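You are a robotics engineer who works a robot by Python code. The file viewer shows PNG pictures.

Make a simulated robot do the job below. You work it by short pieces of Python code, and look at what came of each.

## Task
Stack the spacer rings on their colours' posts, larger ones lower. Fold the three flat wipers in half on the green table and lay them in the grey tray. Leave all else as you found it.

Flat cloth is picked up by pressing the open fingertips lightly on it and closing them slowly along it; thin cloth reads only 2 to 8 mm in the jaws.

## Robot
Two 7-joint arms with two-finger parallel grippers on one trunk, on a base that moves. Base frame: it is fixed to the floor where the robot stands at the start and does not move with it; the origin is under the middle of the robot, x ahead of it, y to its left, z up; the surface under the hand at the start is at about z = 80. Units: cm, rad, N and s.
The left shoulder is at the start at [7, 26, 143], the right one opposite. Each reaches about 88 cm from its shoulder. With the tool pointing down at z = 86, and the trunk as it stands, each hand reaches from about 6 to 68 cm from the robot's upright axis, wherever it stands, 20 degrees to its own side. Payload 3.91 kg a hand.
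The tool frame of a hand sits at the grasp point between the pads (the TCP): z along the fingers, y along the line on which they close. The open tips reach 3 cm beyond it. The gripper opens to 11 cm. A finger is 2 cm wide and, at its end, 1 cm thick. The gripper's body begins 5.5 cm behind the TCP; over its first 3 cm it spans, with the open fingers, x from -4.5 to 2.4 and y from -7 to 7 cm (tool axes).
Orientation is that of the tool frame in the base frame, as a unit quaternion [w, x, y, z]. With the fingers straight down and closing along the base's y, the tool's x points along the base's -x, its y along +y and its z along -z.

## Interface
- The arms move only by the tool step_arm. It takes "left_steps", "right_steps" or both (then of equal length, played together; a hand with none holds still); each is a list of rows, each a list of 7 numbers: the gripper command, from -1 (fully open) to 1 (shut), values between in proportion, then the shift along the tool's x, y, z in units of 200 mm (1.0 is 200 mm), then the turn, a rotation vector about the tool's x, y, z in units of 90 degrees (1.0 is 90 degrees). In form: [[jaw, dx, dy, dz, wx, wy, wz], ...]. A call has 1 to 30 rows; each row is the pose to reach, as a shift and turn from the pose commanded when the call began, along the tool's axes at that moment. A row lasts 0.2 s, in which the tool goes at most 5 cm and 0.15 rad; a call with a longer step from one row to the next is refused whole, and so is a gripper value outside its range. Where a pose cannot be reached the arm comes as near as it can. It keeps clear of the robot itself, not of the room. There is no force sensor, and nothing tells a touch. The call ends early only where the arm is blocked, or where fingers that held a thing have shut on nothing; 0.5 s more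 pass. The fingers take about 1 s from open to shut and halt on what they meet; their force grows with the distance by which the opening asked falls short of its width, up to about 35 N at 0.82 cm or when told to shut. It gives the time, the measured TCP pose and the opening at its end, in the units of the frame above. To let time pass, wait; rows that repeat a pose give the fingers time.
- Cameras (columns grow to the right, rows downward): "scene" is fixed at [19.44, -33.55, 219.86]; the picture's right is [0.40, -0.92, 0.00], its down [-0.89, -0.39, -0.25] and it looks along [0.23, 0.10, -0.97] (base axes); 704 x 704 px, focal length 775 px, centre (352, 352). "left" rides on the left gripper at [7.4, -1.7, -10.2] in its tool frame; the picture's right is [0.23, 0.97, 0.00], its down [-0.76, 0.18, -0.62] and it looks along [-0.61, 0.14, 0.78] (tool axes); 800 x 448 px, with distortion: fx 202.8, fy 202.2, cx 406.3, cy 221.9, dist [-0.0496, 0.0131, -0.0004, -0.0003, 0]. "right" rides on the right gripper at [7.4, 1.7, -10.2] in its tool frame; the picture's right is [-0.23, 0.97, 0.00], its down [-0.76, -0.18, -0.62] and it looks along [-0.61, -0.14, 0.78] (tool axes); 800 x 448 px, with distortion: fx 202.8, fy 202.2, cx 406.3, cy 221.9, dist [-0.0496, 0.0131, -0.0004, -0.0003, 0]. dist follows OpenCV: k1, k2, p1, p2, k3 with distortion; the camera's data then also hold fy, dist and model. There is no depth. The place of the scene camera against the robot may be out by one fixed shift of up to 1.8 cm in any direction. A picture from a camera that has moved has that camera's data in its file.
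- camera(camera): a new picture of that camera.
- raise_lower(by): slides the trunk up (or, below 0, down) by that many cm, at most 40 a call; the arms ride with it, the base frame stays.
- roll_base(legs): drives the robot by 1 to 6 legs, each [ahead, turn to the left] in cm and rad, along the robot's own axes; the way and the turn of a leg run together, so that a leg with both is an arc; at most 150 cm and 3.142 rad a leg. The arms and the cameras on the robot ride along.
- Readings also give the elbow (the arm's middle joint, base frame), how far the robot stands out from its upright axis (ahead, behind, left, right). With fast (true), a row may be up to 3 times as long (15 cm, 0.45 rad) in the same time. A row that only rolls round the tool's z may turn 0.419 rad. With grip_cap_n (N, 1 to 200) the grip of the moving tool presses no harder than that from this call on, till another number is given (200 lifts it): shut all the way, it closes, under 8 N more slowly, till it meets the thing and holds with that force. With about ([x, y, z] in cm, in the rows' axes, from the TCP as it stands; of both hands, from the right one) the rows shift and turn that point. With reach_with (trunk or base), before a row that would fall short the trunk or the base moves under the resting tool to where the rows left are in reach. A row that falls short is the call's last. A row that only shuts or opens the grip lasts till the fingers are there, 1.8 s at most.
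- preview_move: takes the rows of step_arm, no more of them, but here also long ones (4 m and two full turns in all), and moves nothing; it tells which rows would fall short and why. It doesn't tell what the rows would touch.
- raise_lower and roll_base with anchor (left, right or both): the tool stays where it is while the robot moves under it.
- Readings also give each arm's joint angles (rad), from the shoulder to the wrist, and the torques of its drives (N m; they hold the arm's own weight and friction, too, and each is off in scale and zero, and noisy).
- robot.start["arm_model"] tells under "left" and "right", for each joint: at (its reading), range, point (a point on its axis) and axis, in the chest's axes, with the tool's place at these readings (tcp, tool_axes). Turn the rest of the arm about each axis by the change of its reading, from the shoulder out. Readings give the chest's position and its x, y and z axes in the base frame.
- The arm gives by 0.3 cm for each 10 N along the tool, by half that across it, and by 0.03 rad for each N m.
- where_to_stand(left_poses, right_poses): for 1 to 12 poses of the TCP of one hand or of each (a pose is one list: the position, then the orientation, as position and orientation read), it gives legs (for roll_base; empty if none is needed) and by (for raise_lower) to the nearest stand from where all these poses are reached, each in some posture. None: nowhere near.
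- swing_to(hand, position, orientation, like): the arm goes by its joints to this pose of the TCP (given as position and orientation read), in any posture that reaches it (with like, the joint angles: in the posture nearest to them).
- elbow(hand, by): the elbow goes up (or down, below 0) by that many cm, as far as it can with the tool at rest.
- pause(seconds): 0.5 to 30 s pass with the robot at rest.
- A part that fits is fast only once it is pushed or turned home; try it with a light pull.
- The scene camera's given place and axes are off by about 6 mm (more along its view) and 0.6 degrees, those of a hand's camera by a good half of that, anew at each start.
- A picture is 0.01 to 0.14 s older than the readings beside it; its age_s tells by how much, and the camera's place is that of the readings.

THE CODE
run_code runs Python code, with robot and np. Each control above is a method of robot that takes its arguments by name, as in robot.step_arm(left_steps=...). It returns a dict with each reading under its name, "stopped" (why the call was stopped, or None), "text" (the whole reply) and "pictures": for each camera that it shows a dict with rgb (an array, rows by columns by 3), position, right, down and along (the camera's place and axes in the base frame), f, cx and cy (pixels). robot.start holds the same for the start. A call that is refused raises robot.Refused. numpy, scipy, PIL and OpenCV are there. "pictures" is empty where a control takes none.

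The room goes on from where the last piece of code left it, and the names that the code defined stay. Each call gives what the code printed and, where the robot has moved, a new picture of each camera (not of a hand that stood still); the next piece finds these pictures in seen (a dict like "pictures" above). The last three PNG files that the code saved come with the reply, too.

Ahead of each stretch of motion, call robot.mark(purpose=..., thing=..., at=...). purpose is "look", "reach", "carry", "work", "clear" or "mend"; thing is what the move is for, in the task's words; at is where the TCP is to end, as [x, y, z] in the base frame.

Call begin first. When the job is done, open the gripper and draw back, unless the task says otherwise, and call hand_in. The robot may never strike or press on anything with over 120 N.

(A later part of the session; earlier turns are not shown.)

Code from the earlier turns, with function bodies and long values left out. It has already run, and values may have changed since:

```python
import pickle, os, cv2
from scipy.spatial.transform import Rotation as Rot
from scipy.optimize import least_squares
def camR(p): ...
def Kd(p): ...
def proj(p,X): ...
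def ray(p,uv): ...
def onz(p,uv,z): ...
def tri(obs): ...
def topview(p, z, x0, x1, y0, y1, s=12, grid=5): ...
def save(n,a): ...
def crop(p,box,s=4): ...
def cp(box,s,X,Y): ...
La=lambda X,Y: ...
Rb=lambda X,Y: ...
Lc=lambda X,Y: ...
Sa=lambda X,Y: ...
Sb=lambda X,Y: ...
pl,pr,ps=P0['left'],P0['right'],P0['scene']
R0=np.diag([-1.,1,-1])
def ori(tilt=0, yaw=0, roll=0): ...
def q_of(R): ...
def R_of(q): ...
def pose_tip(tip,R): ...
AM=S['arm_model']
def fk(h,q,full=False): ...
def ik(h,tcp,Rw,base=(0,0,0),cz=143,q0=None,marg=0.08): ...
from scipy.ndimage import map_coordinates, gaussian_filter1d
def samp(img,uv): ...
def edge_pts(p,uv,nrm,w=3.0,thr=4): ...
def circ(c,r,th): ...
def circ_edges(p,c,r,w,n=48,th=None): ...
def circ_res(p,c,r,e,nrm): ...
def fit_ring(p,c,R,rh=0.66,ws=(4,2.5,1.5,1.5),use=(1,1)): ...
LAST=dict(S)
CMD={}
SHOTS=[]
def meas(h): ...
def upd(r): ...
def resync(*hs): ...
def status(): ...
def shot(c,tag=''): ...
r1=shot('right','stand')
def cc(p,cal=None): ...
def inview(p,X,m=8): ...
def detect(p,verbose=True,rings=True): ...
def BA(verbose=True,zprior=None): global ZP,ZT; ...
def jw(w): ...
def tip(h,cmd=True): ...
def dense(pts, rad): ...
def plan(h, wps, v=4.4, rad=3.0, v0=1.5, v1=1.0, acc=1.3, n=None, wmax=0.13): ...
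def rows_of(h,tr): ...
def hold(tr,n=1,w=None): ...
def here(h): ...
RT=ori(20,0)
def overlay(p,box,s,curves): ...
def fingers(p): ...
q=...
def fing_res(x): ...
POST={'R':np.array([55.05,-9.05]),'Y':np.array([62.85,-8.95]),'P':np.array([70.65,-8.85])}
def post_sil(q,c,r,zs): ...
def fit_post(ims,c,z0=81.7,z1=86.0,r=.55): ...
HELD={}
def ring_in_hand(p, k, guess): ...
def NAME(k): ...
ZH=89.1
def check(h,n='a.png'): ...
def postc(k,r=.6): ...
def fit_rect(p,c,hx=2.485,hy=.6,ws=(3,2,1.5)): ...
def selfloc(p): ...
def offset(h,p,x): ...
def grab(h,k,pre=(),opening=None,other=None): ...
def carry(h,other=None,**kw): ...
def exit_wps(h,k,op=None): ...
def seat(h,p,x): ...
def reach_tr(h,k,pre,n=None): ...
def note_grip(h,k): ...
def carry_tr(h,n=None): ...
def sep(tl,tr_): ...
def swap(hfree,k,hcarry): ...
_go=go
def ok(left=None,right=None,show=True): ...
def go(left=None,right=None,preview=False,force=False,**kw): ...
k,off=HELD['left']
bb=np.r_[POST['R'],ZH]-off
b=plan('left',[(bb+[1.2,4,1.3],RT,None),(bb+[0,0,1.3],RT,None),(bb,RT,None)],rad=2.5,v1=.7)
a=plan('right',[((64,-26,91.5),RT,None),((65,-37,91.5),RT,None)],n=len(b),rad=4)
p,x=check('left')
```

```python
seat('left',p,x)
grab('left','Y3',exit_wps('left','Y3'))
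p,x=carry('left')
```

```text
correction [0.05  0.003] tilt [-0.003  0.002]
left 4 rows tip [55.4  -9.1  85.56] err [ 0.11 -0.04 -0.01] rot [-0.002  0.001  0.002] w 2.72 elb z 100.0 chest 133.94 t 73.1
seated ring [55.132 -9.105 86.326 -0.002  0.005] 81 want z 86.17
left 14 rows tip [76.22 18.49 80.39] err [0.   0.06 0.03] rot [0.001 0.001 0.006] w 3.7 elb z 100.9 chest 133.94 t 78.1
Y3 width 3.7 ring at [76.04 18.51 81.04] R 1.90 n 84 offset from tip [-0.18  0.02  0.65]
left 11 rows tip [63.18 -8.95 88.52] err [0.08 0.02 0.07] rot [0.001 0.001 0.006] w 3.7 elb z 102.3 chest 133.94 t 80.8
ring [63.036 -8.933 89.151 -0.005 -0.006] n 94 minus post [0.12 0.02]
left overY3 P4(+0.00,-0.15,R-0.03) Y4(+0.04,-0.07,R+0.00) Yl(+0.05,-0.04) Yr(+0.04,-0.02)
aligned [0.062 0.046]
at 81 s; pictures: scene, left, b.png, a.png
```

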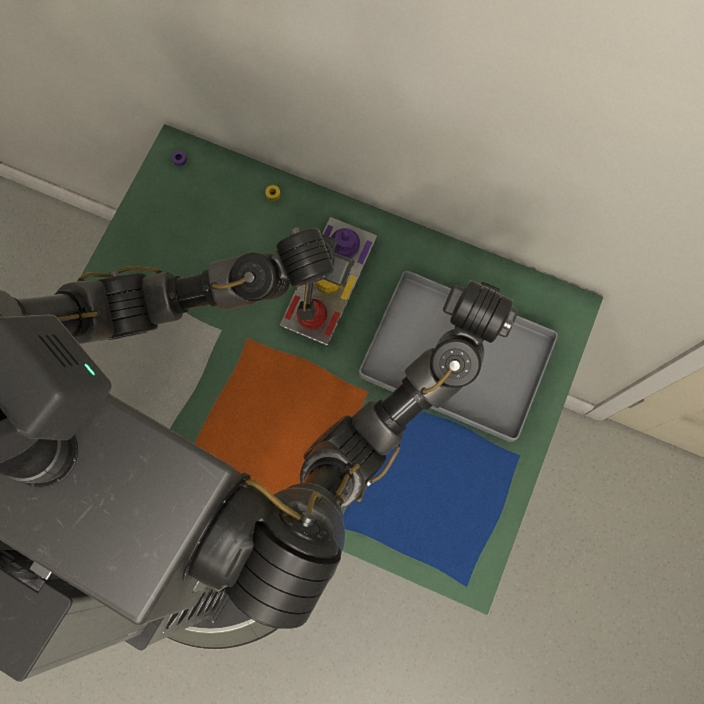

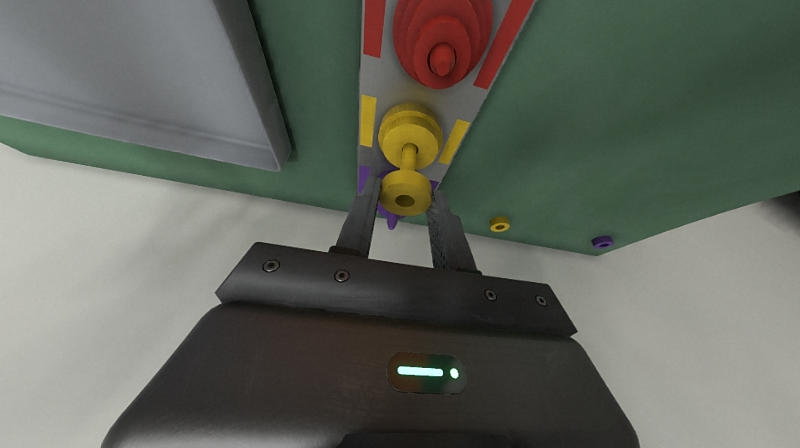

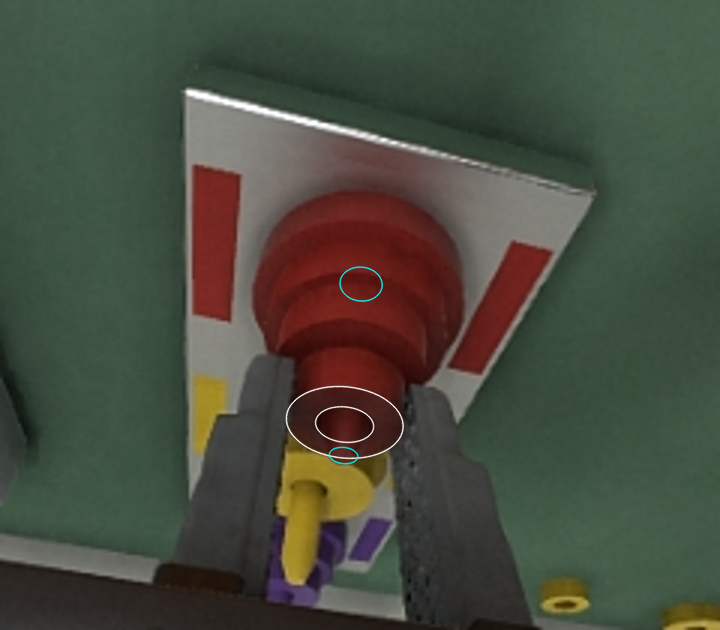

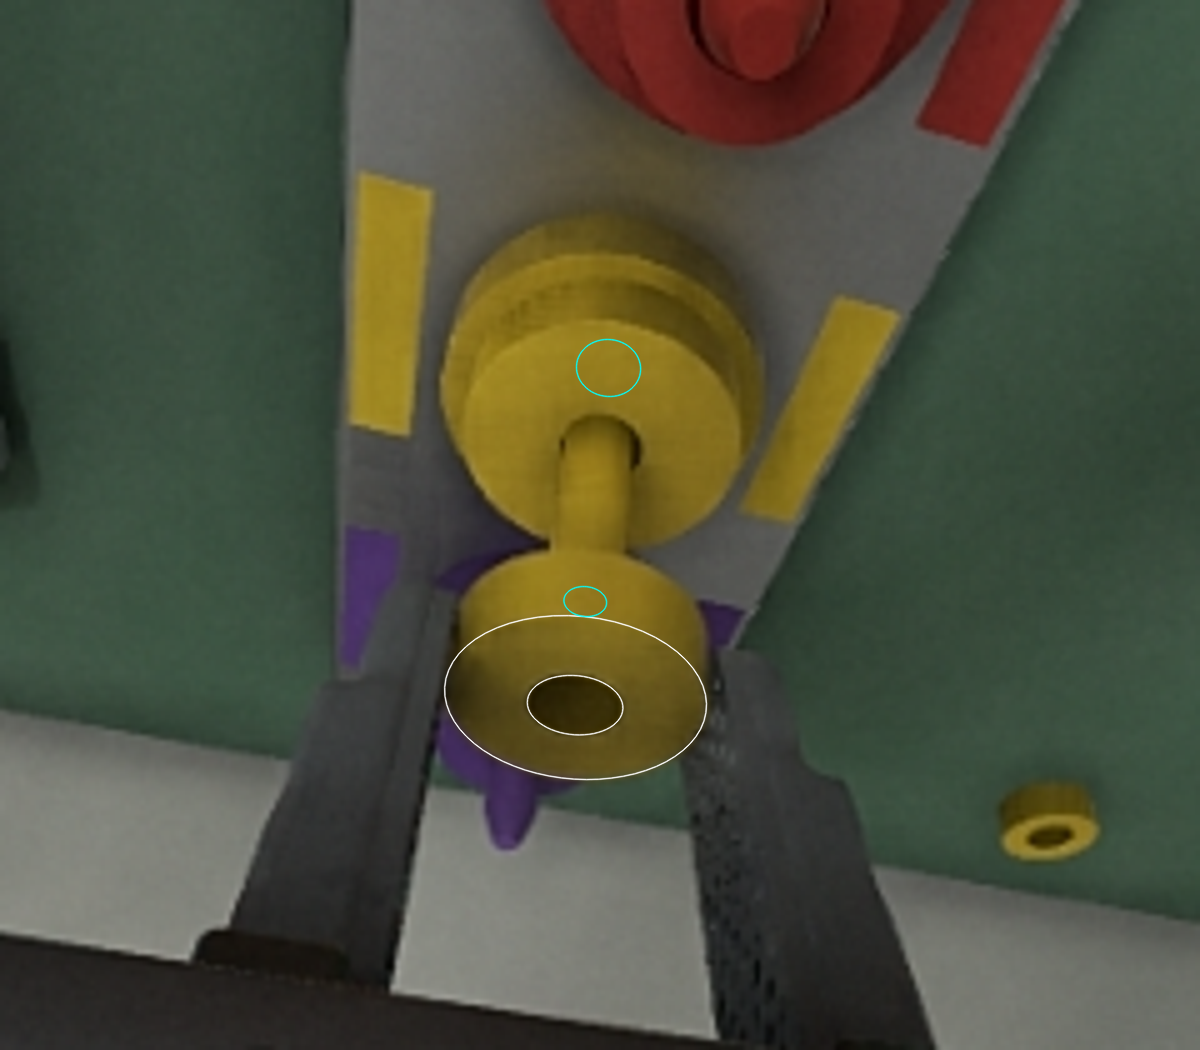

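```python
seat('left',p,x)
grab('left','P4',exit_wps('left','P4'))
p,x=carry('left')
```

```text
correction [-0.012 -0.021] tilt [-0.005 -0.006]
left 5 rows tip [63.16 -8.99 84.29] err [ 0.07  0.   -0.03] rot [0.001 0.003 0.006] w 3.7 elb z 101.7 chest 133.94 t 82.7
seated ring [62.899 -8.994 84.993 -0.009 -0.001] 66 want z 84.97
left 16 rows tip [74.53 29.11 80.41] err [-0.09  0.13  0.05] rot [-0.003 -0.001  0.006] w 2.7 elb z 99.9 chest 133.95 t 88.0
P4 width 2.7 ring at [74.5  29.13 81.04] R 1.42 n 71 offset from tip [-0.02  0.02  0.63]
left 12 rows tip [70.84 -8.86 88.47] err [ 0.12  0.03 -0.  ] rot [-0.007  0.001  0.005] w 2.7 elb z 105.3 chest 133.94 t 90.8
ring [70.789 -8.848 89.115 -0.011 -0.009] n 94 minus post [0.09 0.02]
left overP4 Y4(+0.04,-0.12,R+0.00) Pl(+0.08,-0.07) Pr(+0.08,-0.05)
aligned [-0.011  0.067]
at 91 s; pictures: scene, left, b.png, a.png
```

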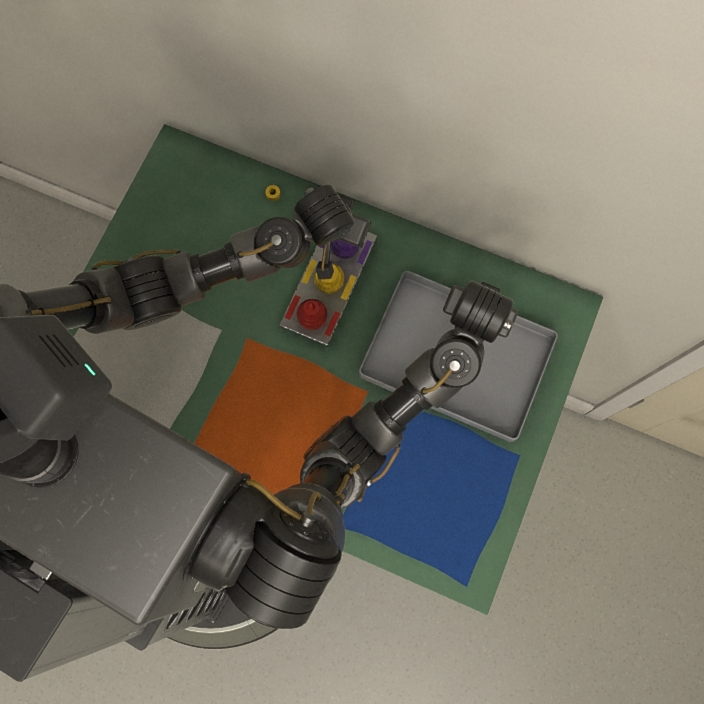

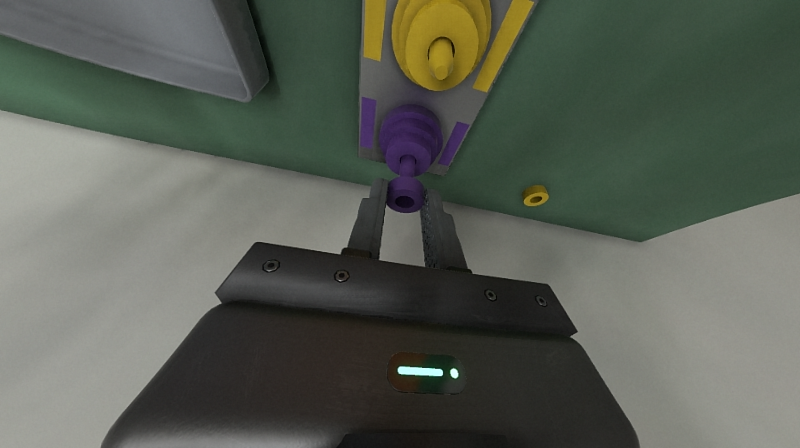

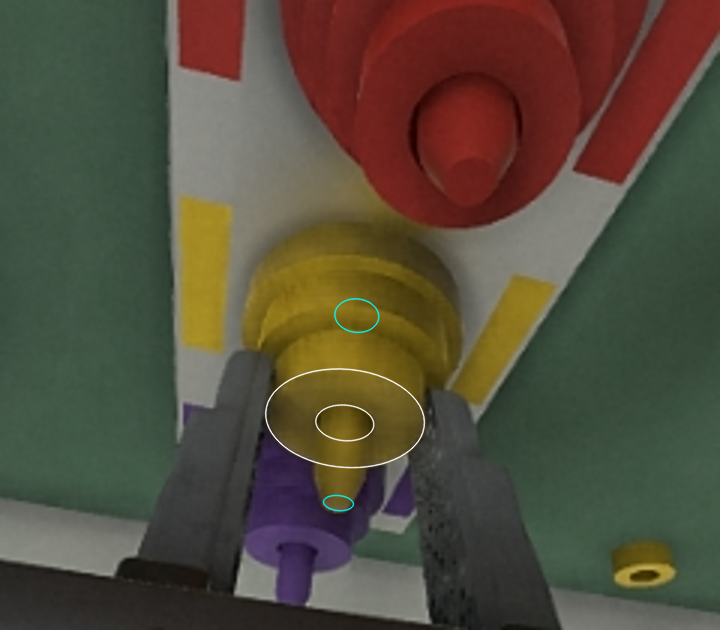

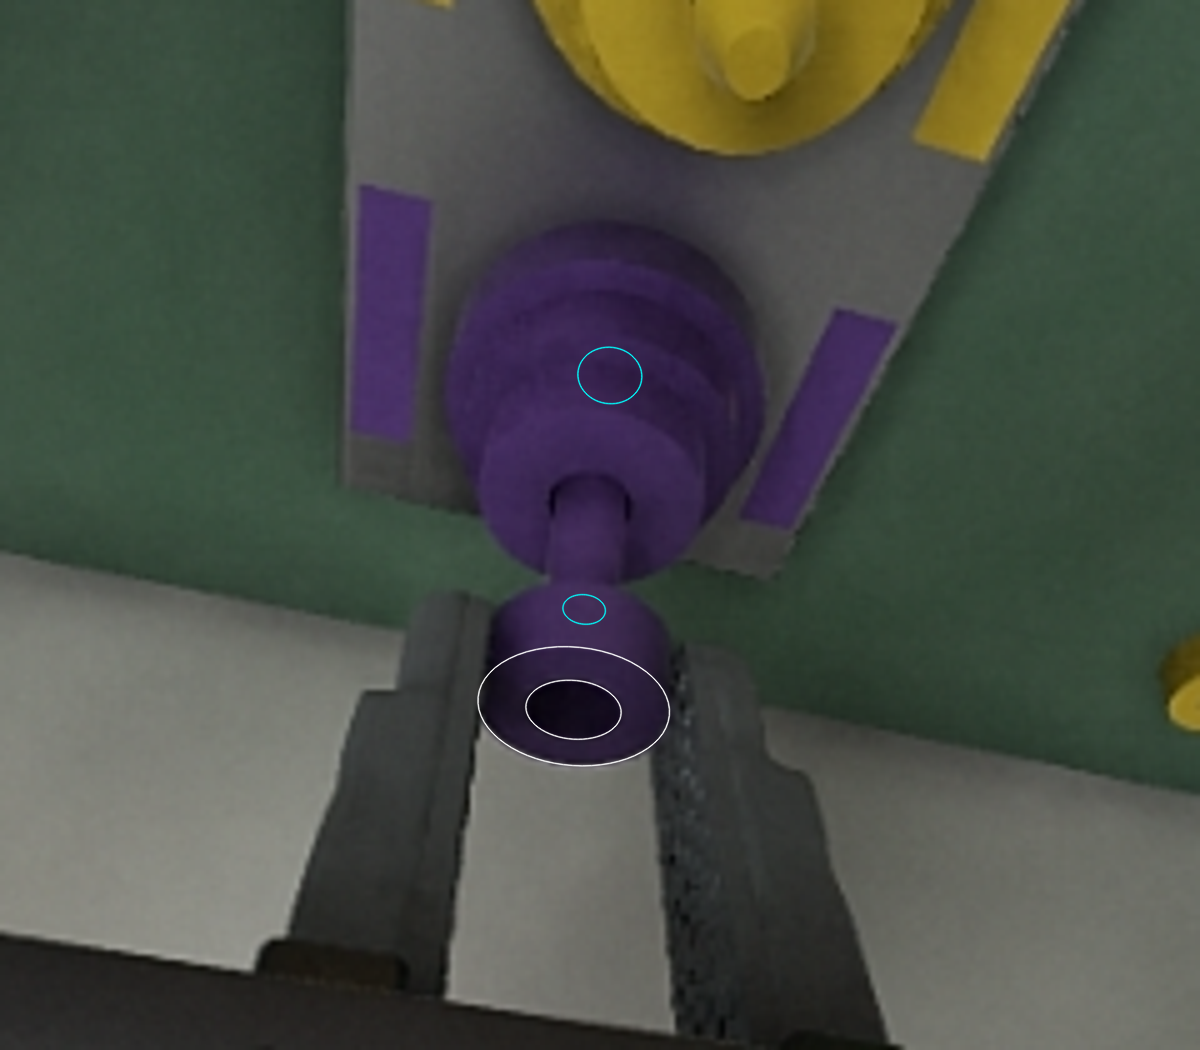

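```python
seat('left',p,x)
grab('left','Y4',exit_wps('left','Y4'))
p,x=carry('left')
```

```text
correction [ 0.042 -0.032] tilt [-0.011 -0.009]
left 4 rows tip [70.83 -8.9  85.51] err [ 0.07  0.02 -0.03] rot [-0.007  0.001  0.005] w 2.7 elb z 105.0 chest 133.94 t 91.9
seated ring [70.605 -8.911 86.279 -0.014  0.004] 78 want z 86.17
left 11 rows tip [75.37  8.72 80.37] err [-0.02  0.04  0.01] rot [0.002 0.001 0.002] w 2.65 elb z 101.8 chest 133.94 t 96.2
Y4 width 2.65 ring at [75.27  8.74 81.04] R 1.40 n 81 offset from tip [-0.1   0.02  0.67]
left 9 rows tip [63.1  -8.92 88.43] err [ 0.09  0.06 -0.  ] rot [-0.001  0.001  0.004] w 2.65 elb z 102.3 chest 133.94 t 98.4
ring [63.031 -8.888 89.059 -0.013 -0.007] n 98 minus post [0.12 0.07]
left overY4 Yl(+0.05,-0.04) Yr(+0.04,-0.02) Pr(+0.06,-0.03)
aligned [0.062 0.092]
at 98 s; pictures: scene, left, b.png, a.png
```

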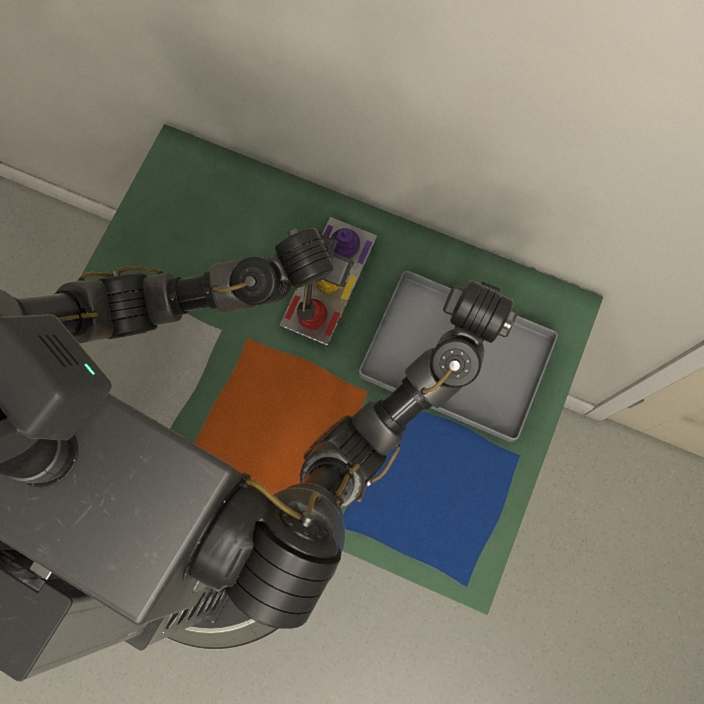

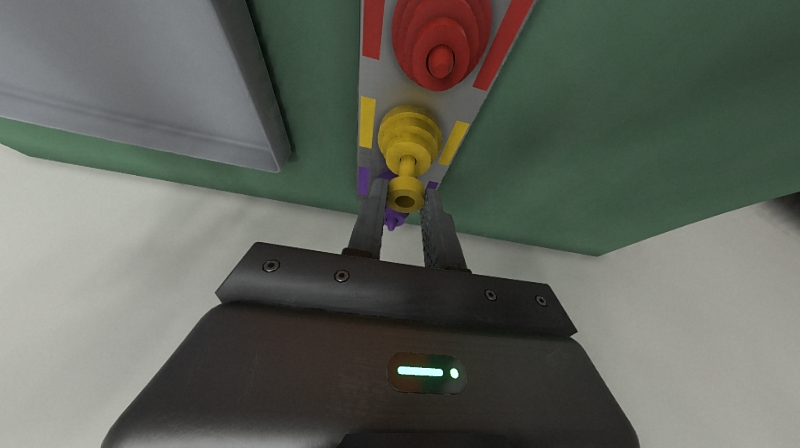

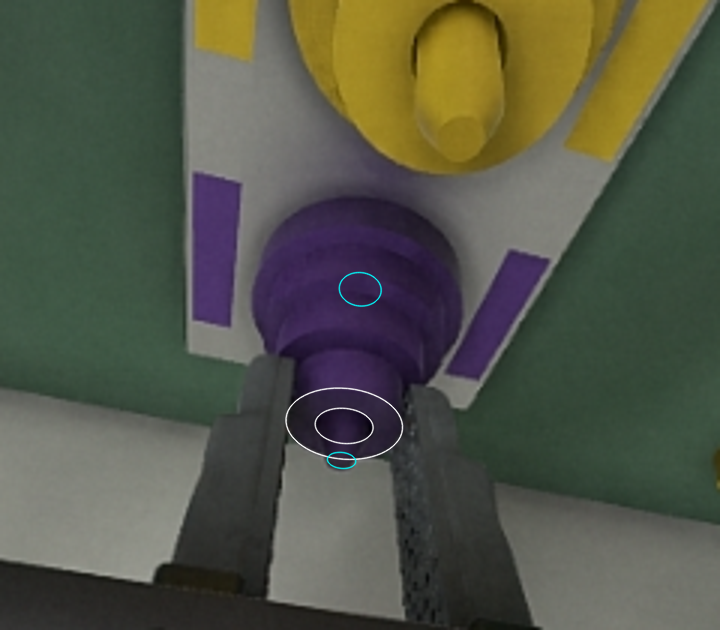

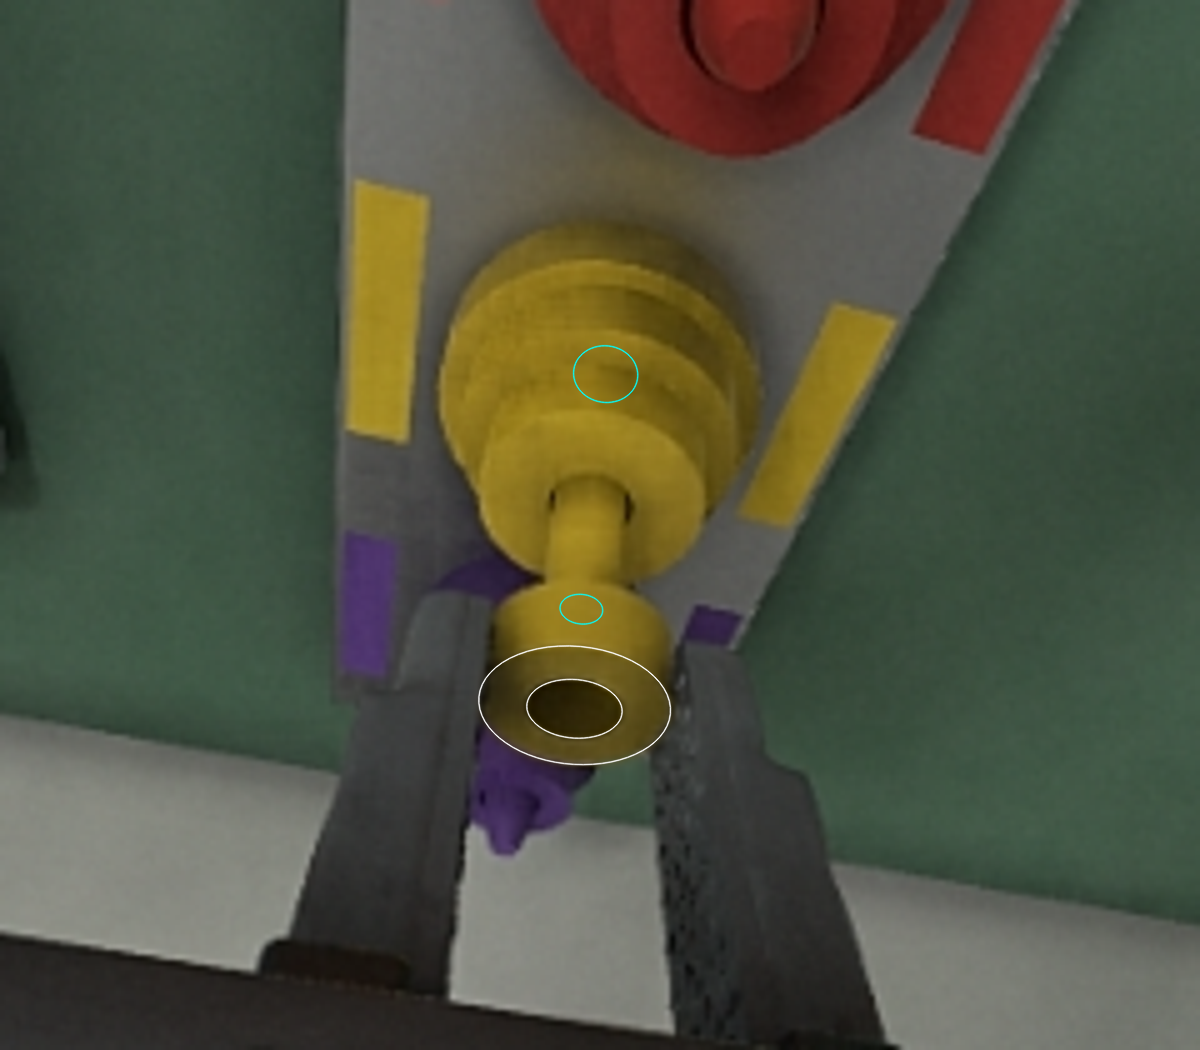

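```python
seat('left',p,x)
s2=shot('scene','rings done')
save('a.png',topview(cc(ps),80,15,85,-62,38,s=14))
save('c.png',topview(cc(s2),80,15,85,-62,38,s=14))
for n,uv in dict(FR=Sb(887,500),NR=Sb(738,897),NL=Sb(148,655)).items(): print(n,onz(cc(ps),uv,83.3))
print(tri([(cc(pr),(180,124)),(cc(r1),(168,52)),(cc(ps),Sb(735,893))]))
```

```text
correction [-0.011 -0.037] tilt [-0.013 -0.007]
left 4 rows tip [63.09 -8.99 85.49] err [ 0.09  0.03 -0.01] rot [-0.001  0.001  0.004] w 2.65 elb z 101.9 chest 133.94 t 99.6
seated ring [62.877 -8.979 86.235 -0.008  0.004] 79 want z 86.17
FR [[ 69.709 -51.921  83.3  ]]
NR [[ 48.45 -52.22  83.3 ]]
NL [[ 47.869 -21.895  83.3  ]]
(array([ 48.324, -51.857,  82.985]), [array([-0.5,  0.6]), array([1.6, 4.2]), array([-1.7,  1.1])])
at 100 s; pictures: scene, left, b.png, a.png, c.png
```

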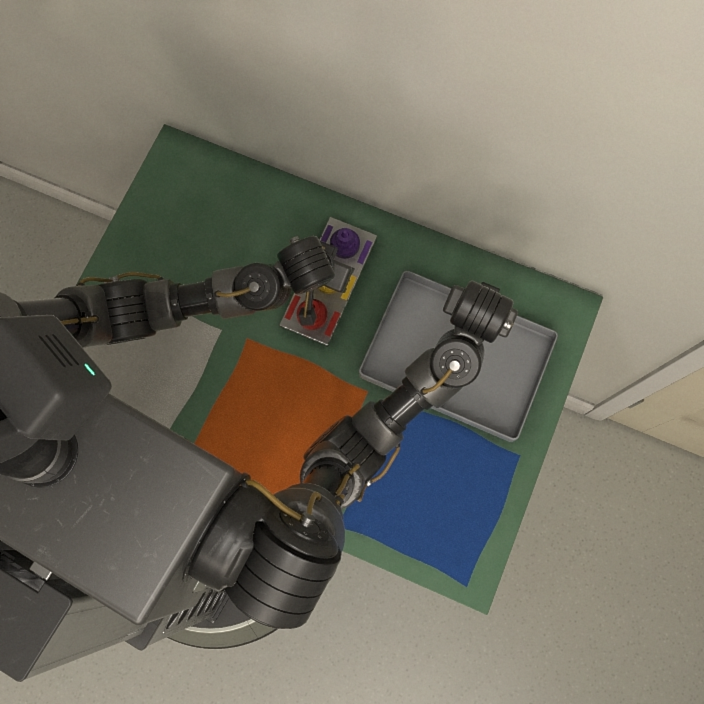

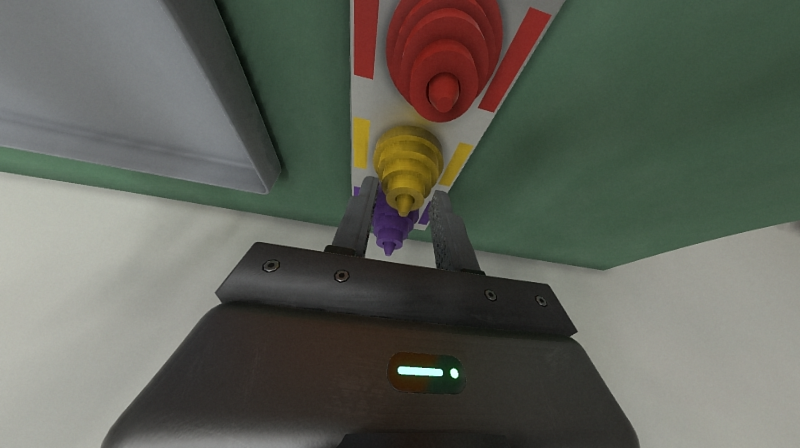

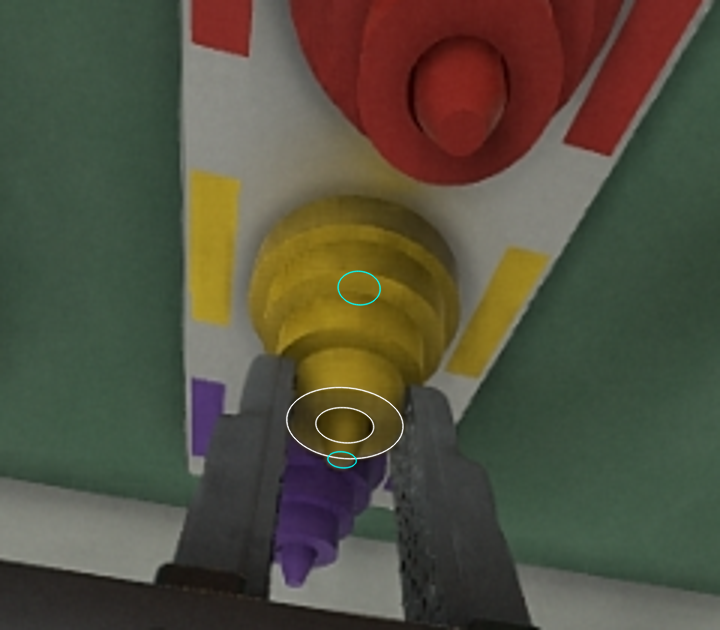

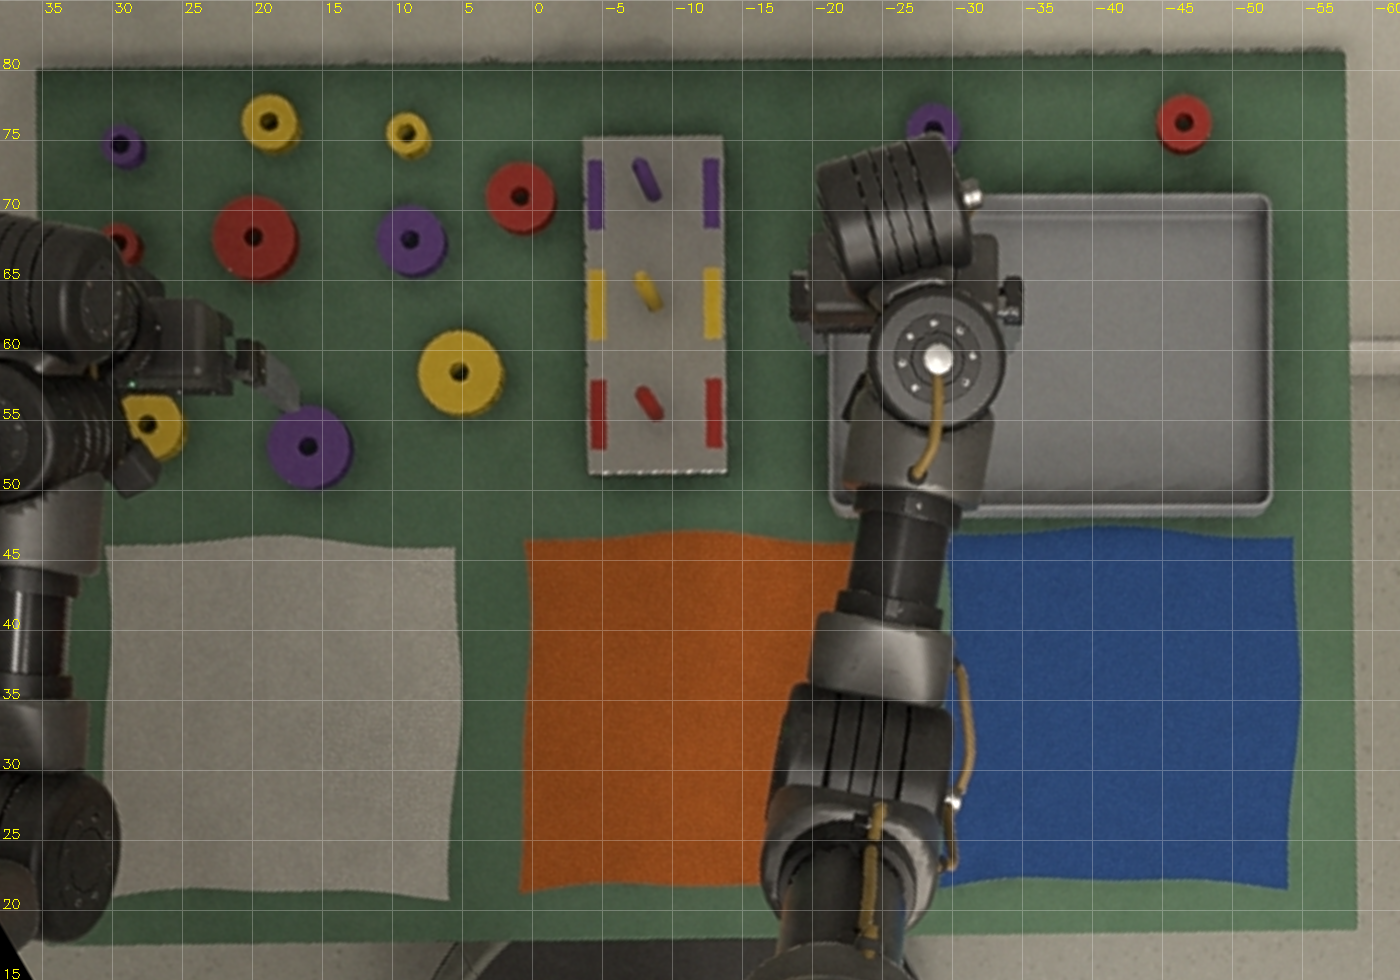

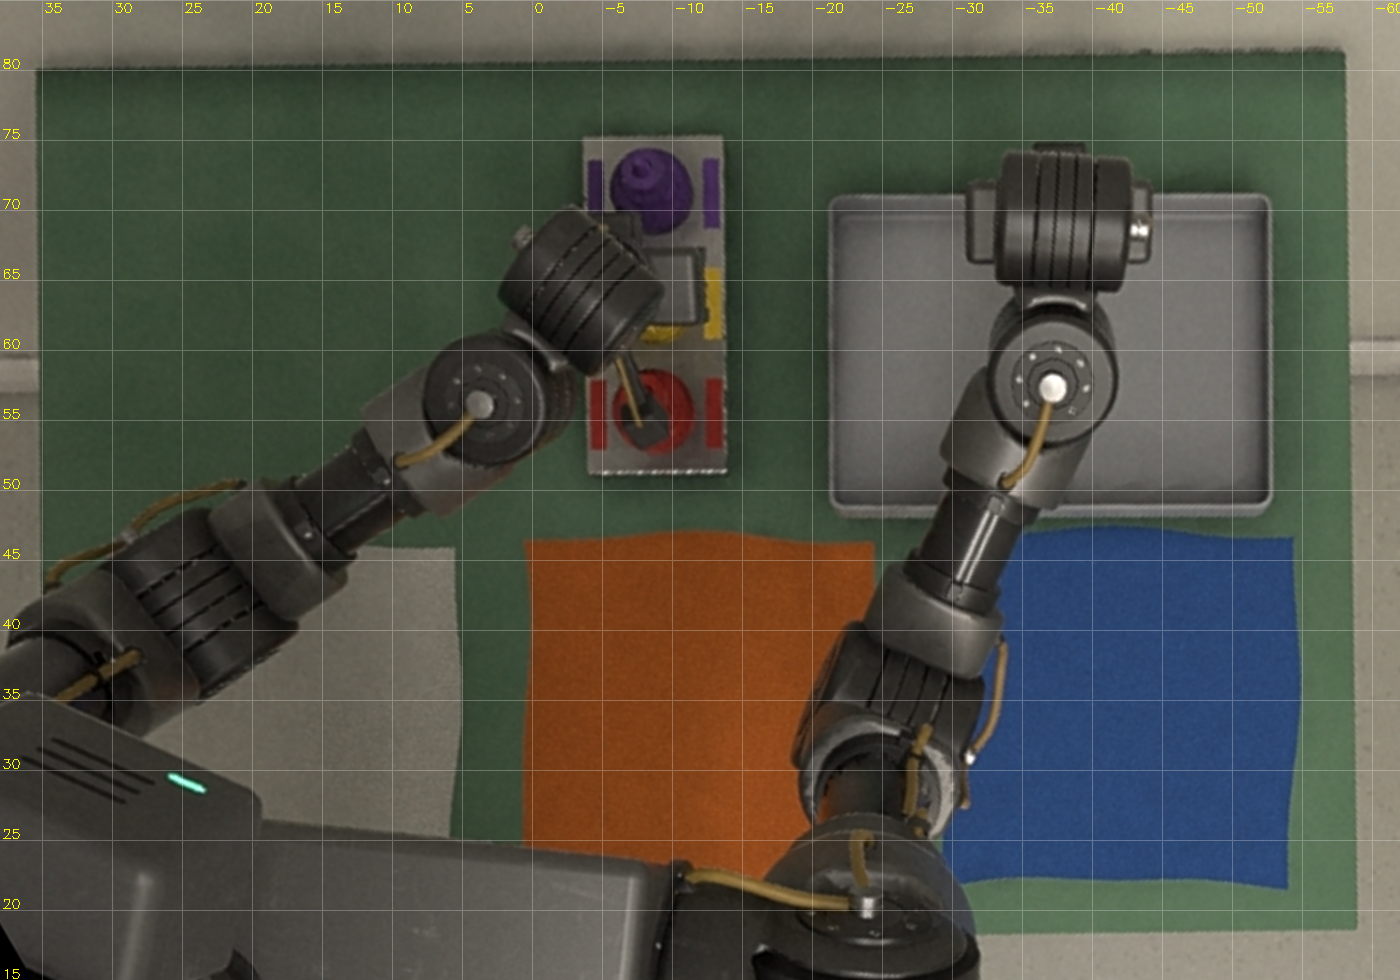

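```python
ST={p['tag']:p for p in SHOTS}
save('a.png',crop(ST['gripY2'],(170,0,590,110),4))
save('b.png',topview(cc(ST['gripP1']),80,38,52,2,34,s=45,grid=0))
# height of the cloth's corner from several views
def corner(p,X,w=5):
    uv=proj(cc(p),X)[0]; g=p['rgb'].astype(np.float32).mean(2)
    c=cv2.cornerSubPix(g,np.array([[uv]],np.float32),(w,w),(-1,-1),(3,50,.001))[0,0]; return c
for X,tags in(((46,30.4,80),['start','gripP1','gripY2']),((45.9,5.5,80),['start','gripP1','overR1','overR2']),((46.4,.5,80),['start','overR1','overR2','gripY1'])):
    ob=[]
    for p in SHOTS:
        if p['cam']=='left' and p['tag'] in tags and inview(cc(p),X): ob.append((cc(p),corner(p,X,6)))
    print(X,tri(ob))
```

```text
(46, 30.4, 80) (array([46.02 , 30.511, 80.048]), [array([-0.1,  0.5]), array([0.5, 0.2]), array([-0.1, -1.4])])
(45.9, 5.5, 80) (array([45.917,  5.583, 79.991]), [array([-0.9, -0. ]), array([ 0.2, -0. ]), array([2.2, 0.3]), array([ 0.5, -0.2])])
(46.4, 0.5, 80) (array([46.495,  0.601, 79.982]), [array([-0.1, -0.8]), array([-0.1,  0.5]), array([-0.7,  0.5])])
at 100 s; pictures: a.png, b.png
```

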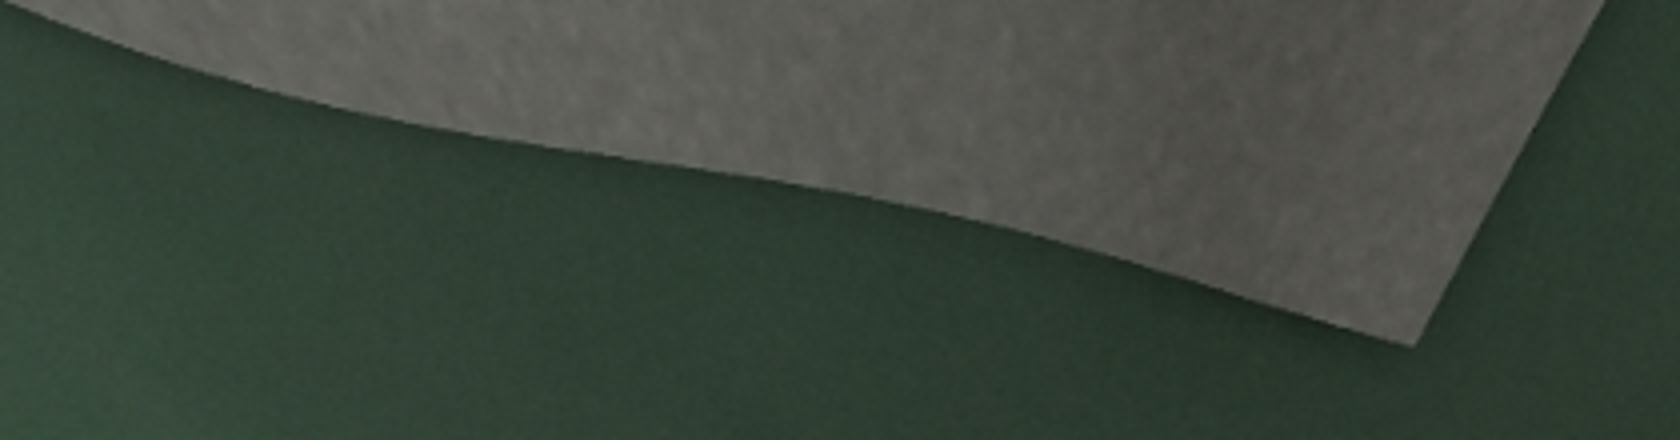

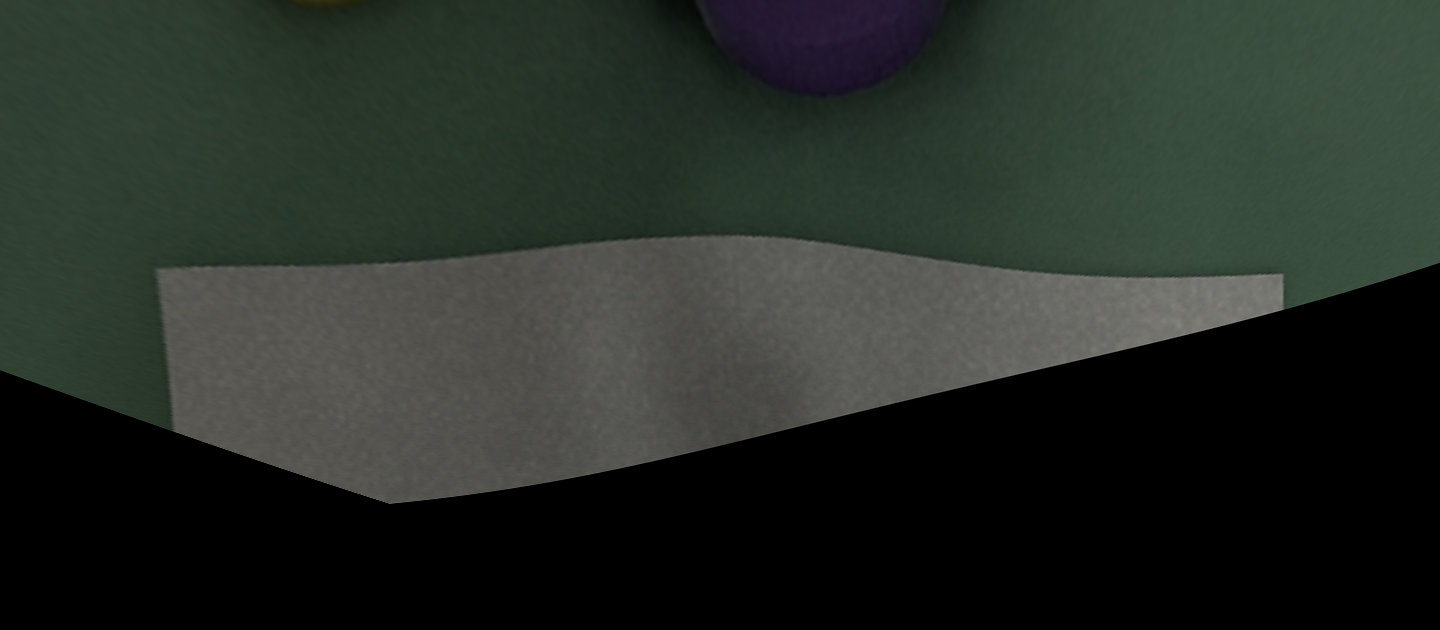

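```python
import matplotlib; matplotlib.use('Agg'); import matplotlib.pyplot as plt
q=cc(ST['gripP1']); ys=np.arange(6,30.2,.05); xs=np.interp(ys,[5.5,10,14,18,22,26,30.5],[45.9,45.9,46.3,46.75,46.5,46.1,46.05])
for w in(5,2):
    X=np.c_[xs,ys,np.full(len(ys),80.)]; uv=proj(q,X); t=proj(q,X+[0,.02,0])-uv; t/=np.linalg.norm(t,axis=1,keepdims=True); n=np.c_[t[:,1],-t[:,0]]
    e,okk,_=edge_pts(q,uv,n,w); E=onz(q,e,80.); o=np.argsort(E[:,1]); xs=gaussian_filter1d(np.interp(ys,E[o,1],E[o,0]),2,mode='nearest')
fig,ax=plt.subplots(2,figsize=(14,7)); ax[0].plot(ys,xs); ax[1].plot(ys,gaussian_filter1d(xs,3,order=1,mode='nearest')/.05); plt.savefig('a.png'); plt.close()
```

```text
Traceback (most recent call last):
  File "code35", line 2, in <module>
    import matplotlib; matplotlib.use('Agg'); import matplotlib.pyplot as plt
    ^^^^^^^^^^^^^^^^^
ModuleNotFoundError: No module named 'matplotlib'
at 100 s; pictures: none, as the robot has not moved
```

```python
q=cc(ST['gripP1']); ys=np.arange(6,30.2,.05); xs=np.interp(ys,[5.5,10,14,18,22,26,30.5],[45.9,45.9,46.3,46.75,46.5,46.1,46.05])
for w in(5,2):
    X=np.c_[xs,ys,np.full(len(ys),80.)]; uv=proj(q,X); t=proj(q,X+[0,.02,0])-uv; t/=np.linalg.norm(t,axis=1,keepdims=True); n=np.c_[t[:,1],-t[:,0]]
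    e,okk,_=edge_pts(q,uv,n,w); E=onz(q,e,80.); o=np.argsort(E[:,1]); xs=gaussian_filter1d(np.interp(ys,E[o,1],E[o,0]),2,mode='nearest')
sl=gaussian_filter1d(xs,2,order=1,mode='nearest')/.05
im=np.full((600,1300,3),255,np.uint8)
for y in range(6,31): cv2.line(im,((y-5)*50,0),((y-5)*50,600),(220,220,220)); cv2.putText(im,str(y),((y-5)*50,12),0,.4,(0,0,0))
cv2.polylines(im,[np.c_[(ys-5)*50,300-sl*1500].astype(np.int32)],False,(200,0,0),1,cv2.LINE_AA); save('a.png',im)
```

```text
at 100 s; pictures: a.png
```

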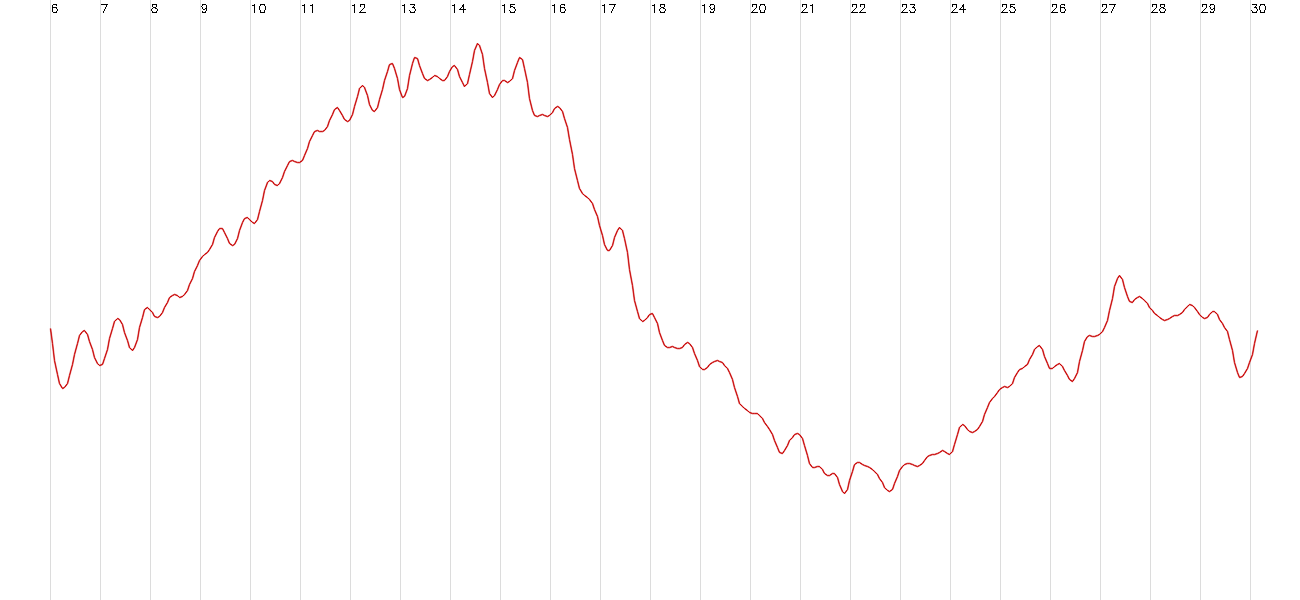

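```python
CL={'grey':dict(FL=(46.02,30.5),FR=(45.92,5.58),NR=(20.7,6.0),NL=(20.9,30.9)),
    'orange':dict(FL=(46.45,.58),FR=(46.25,-24.4),NL=(21.3,.9),NR=(21.1,-24.0)),
    'blue':dict(FL=(46.8,-29.4),FR=(46.6,-54.3),NL=(21.7,-29.0),NR=(21.5,-53.9))}
def oc(h,tilt=0,yaw=0):
    return Rot.from_euler('z',yaw,degrees=True).as_matrix()@Rot.from_euler('y',-tilt,degrees=True).as_matrix()@Rot.from_euler('z',-90 if h=='left' else 90,degrees=True).as_matrix()@R0
def ik2(h,tp,R,base,cz,q0,q2want=.6):
    Rb_=Rot.from_euler('z',base[2]).as_matrix(); T=Rb_.T@(np.array(tp)-3*R[:,2]-[base[0],base[1],cz]); O=Rb_.T@R
    rg=np.array(AM[h]['range'])
    def f(q):
        t,o=fk(h,q); return np.r_[t-T,20*Rot.from_matrix(o@O.T).as_rotvec(),0.03*(q-q0),.3*(q[1]-q2want)]
    r=least_squares(f,np.clip(q0,rg[:,0]+.13,rg[:,1]-.13),bounds=(rg[:,0]+.12,rg[:,1]-.12),max_nfev=80)
    el=fk(h,r.x,True)[2][3]
    return r.x,np.linalg.norm(r.fun[:6]),el+[0,0,cz]
YC={'grey':18.2,'orange':-11.7,'blue':-41.6}
for name,base in(('grey',(-3,-11,.55)),('orange',(-3,-11,0)),('blue',(-3,-11,-.55))):
    for h,sg in(('left',1),('right',-1)):
        q=np.array([.3,.6,-.6,1.5,0,-1.5,-.8]); y=YC[name]+sg*9.5
        for tp,t in(((43.5,y,80),0),((34,y,88),15),((26.5,y,81),25),((32,y,80),0),((32,y,96),10)):
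            q,e,el=ik2(h,tp,oc(h,t),base,139,q,.5); print(name,h,tp,'%.2f'%e,np.round(q,2),np.round(el))
```

```text
grey left (43.5, 27.7, 80) 0.00 [ 0.81 -0.11 -0.47  0.46 -0.7  -1.15 -1.06] [ 36.  21. 115.]
grey left (34, 27.7, 88) 0.00 [ 0.25 -0.07 -0.39  1.63  0.86 -1.66 -2.57] [ 19.  22. 103.]
grey left (26.5, 27.7, 81) 0.01 [ 0.09  0.36 -0.4   1.71 -0.84 -1.03 -0.78] [ 13.  38. 104.]
grey left (32, 27.7, 80) 0.00 [ 0.86  0.26 -1.28  1.11 -1.28 -0.63  0.1 ] [ 36.  33. 115.]
grey left (32, 27.7, 96) 0.00 [ 1.25  0.46 -1.57  1.78 -1.35 -0.43  0.7 ] [ 40.  40. 128.]
grey right (43.5, 8.7, 80) 0.00 [ 0.57 -0.03 -0.49  0.97 -1.27 -1.32  0.67] [ 30. -24. 109.]
grey right (34, 8.7, 88) 0.00 [ 0.38  0.07 -1.13  1.71  0.4  -1.85 -0.31] [ 22. -26. 104.]
grey right (26.5, 8.7, 81) 0.00 [ 0.41  0.03 -1.5   1.54  0.13 -1.73  0.3 ] [ 22. -24. 104.]
grey right (32, 8.7, 80) 0.00 [ 0.16 -0.11 -0.68  1.47  0.2  -1.66 -0.53] [ 15. -20. 102.]
grey right (32, 8.7, 96) 4.07 [ 0.23  0.01 -0.83  1.94  0.   -1.89 -0.2 ] [ 18. -24. 103.]
orange left (43.5, -2.1999999999999993, 80) 0.00 [ 0.22 -0.09 -0.41  1.4   0.05 -1.64 -1.2 ] [ 18.  21. 103.]
orange left (34, -2.1999999999999993, 88) 0.00 [ 0.29  0.32 -1.24  2.01  0.73 -1.76 -1.03] [ 19.  35. 104.]
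orange left (26.5, -2.1999999999999993, 81) 0.00 [ 0.58  0.4  -1.95  1.96  0.35 -1.53  0.01] [ 26.  38. 108.]
orange left (32, -2.1999999999999993, 80) 0.00 [ 0.1   0.09 -0.9   1.68  0.93 -1.74 -1.6 ] [ 13.  27. 101.]
orange left (32, -2.1999999999999993, 96) 3.08 [ 0.    0.15 -0.7   2.24  0.01 -1.89 -0.86] [  9.  30. 101.]
orange right (43.5, -21.2, 80) 0.00 [ 0.21 -0.08 -0.4   1.42  0.12 -1.64 -1.28] [ 18. -22. 103.]
orange right (34, -21.2, 88) 0.00 [ 0.28  0.34 -1.23  2.03  0.76 -1.76 -1.08] [ 18. -36. 104.]
orange right (26.5, -21.2, 81) 0.00 [ 0.6   0.43 -2.01  1.97  0.46 -1.51 -0.05] [ 26. -39. 109.]
orange right (32, -21.2, 80) 0.00 [ 0.13  0.11 -0.96  1.67  1.14 -1.76 -1.75] [ 14. -28. 102.]
orange right (32, -21.2, 96) 3.00 [-0.02  0.16 -0.66  2.27  0.01 -1.89 -0.91] [  9. -30. 101.]
blue left (43.5, -32.1, 80) 0.00 [ 0.67 -0.01 -0.69  0.89 -1.27 -1.16  0.8 ] [ 32.  24. 111.]
blue left (34, -32.1, 88) 0.00 [ 0.38  0.04 -1.11  1.66  0.37 -1.84 -0.3 ] [ 22.  25. 104.]
blue left (26.5, -32.1, 81) 0.00 [ 0.42 -0.   -1.48  1.49  0.12 -1.72  0.29] [ 23.  23. 105.]
blue left (32, -32.1, 80) 0.00 [ 0.18 -0.13 -0.66  1.42  0.09 -1.64 -0.44] [ 16.  19. 103.]
blue left (32, -32.1, 96) 3.91 [ 0.25 -0.02 -0.84  1.89  0.   -1.89 -0.19] [ 18.  23. 103.]
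blue right (43.5, -51.1, 80) 0.00 [ 0.82 -0.1  -0.44  0.43 -0.66 -1.15 -1.13] [ 36. -21. 116.]
blue right (34, -51.1, 88) 0.00 [ 0.26 -0.08 -0.34  1.61  0.85 -1.66 -2.61] [ 19. -22. 103.]
blue right (26.5, -51.1, 81) 0.00 [ 0.09  0.36 -0.35  1.69 -0.87 -1.01 -0.8 ] [ 13. -38. 104.]
blue right (32, -51.1, 80) 0.00 [ 0.86  0.27 -1.26  1.08 -1.28 -0.62  0.06] [ 36. -33. 116.]
blue right (32, -51.1, 96) 0.00 [ 1.24  0.49 -1.55  1.76 -1.35 -0.42  0.65] [ 40. -41. 128.]
at 100 s; pictures: none, as the robot has not moved
```

```python
def curbase():
    c=np.array(LAST['chest position']); a=np.array(LAST['chest axes'][0]); return (c[0],c[1],np.arctan2(a[1],a[0]),c[2])
def xf(B,tp,R):
    C=curbase(); Rz=Rot.from_euler('z',C[2]-B[2]).as_matrix()
    return Rz@(np.array(tp,float)-[B[0],B[1],B[3]])+[C[0],C[1],C[3]],Rz@R
def simprev(B,seq,pre=True):
    T={}
    for h in seq:
        tr=[(CMD[h][0]+[0,0,6 if h=='left' else 0],CMD[h][1],0)] if pre else []
        for tp,R in seq[h]:
            a,Rr=xf(B,tp,R); tr.append((a-3*Rr[:,2],Rr,0))
        T[h+'_steps']=rows_of(h,tr)
    return robot.preview_move(**T)['text']
def foldseq(name,tl=20,dy=9.5,f=oc):
    return {h:[((x,YC[name]+sg*dy,z),f(h,t)) for x,z,t in((43.5,86,0),(43.5,80,0),(41,85,tl*.3),(34,87.5,tl*.6),(29,85.5,tl*.9),(26.5,81,tl),(26.5,86,tl))] for h,sg in(('left',1),('right',-1))}
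for name,Bs in(('orange',[(-3,-11,0,143),(-8,-11,0,143),(-8,-11,0,138)]),('grey',[(-3,-11,.55,140),(-3,-11,.7,138),(-3,-2,.4,143),(-5,5,.3,143)]),('blue',[(-3,-11,-.55,140),(-3,-11,-.7,138)])):
    for B in Bs: print(name,B,simprev(B,foldseq(name)))
```

```text
orange (-3, -11, 0, 143) every row is in reach
orange (-8, -11, 0, 143) left hand would fall short: row 2, 3, 4 (row 2: the arm would meet the robot's body; short by 8.9 cm and 0.803 rad; another posture of the arm reaches the last pose; with reach_with the robot looks for a place from which the rows are in reach)
orange (-8, -11, 0, 138) every row is in reach
grey (-3, -11, 0.55, 140) left hand would fall short: row 2, 3, 8 (row 2: the arm would meet the robot's body; short by 11.6 cm and 1.449 rad; another posture of the arm reaches the last pose; with reach_with the robot looks for a place from which the rows are in reach)
right hand would fall short: row 2, 5 (row 2: the arm would meet the other arm; short by 0.8 cm and 0.035 rad; the last pose is in reach with the trunk moved by 5.0 cm; with reach_with the robot looks for a place from which the rows are in reach)
grey (-3, -11, 0.7, 138) left hand would fall short: row 2, 3, 4, 5, 6, 7, 8 (row 2: the arm would meet the robot's body; short by 9.8 cm and 1.85 rad; another posture of the arm reaches the last pose; with reach_with the robot looks for a place from which the rows are in reach)
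right hand would fall short: row 5, 6, 7, 8 (row 5: the arm would meet the robot's body; short by 6.7 cm and 0.087 rad; another posture of the arm reaches the last pose; with reach_with the robot looks for a place from which the rows are in reach)
grey (-3, -2, 0.4, 143) left hand would fall short: row 2, 3, 4 (row 2: the arm would meet the robot's body; short by 11.8 cm and 1.274 rad; another posture of the arm reaches the last pose; with reach_with the robot looks for a place from which the rows are in reach)
grey (-5, 5, 0.3, 143) left hand would fall short: row 2, 3, 4 (row 2: the arm would meet the robot's body; short by 11.0 cm and 1.222 rad; another posture of the arm reaches the last pose; with reach_with the robot looks for a place from which the rows are in reach)
blue (-3, -11, -0.55, 140) left hand would fall short: row 3, 5 (row 3: the arm would meet the robot's body; short by 5.4 cm and 0.0 rad; another posture of the arm reaches the last pose; with reach_with the robot looks for a place from which the rows are in reach)
blue (-3, -11, -0.7, 138) left hand would fall short: row 2, 3, 4, 5, 6, 7, 8 (row 2: the arm would meet the robot's body; short by 8.5 cm and 0.454 rad; another posture of the arm reaches the last pose; with reach_with the robot looks for a place from which the rows are in reach)
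right hand would fall short: row 3 (row 3: the arm would meet the robot's body; short by 2.1 cm and 0.0 rad; another posture of the arm reaches the last pose; with reach_with the robot looks for a place from which the rows are in reach)
at 100 s; pictures: scene
```

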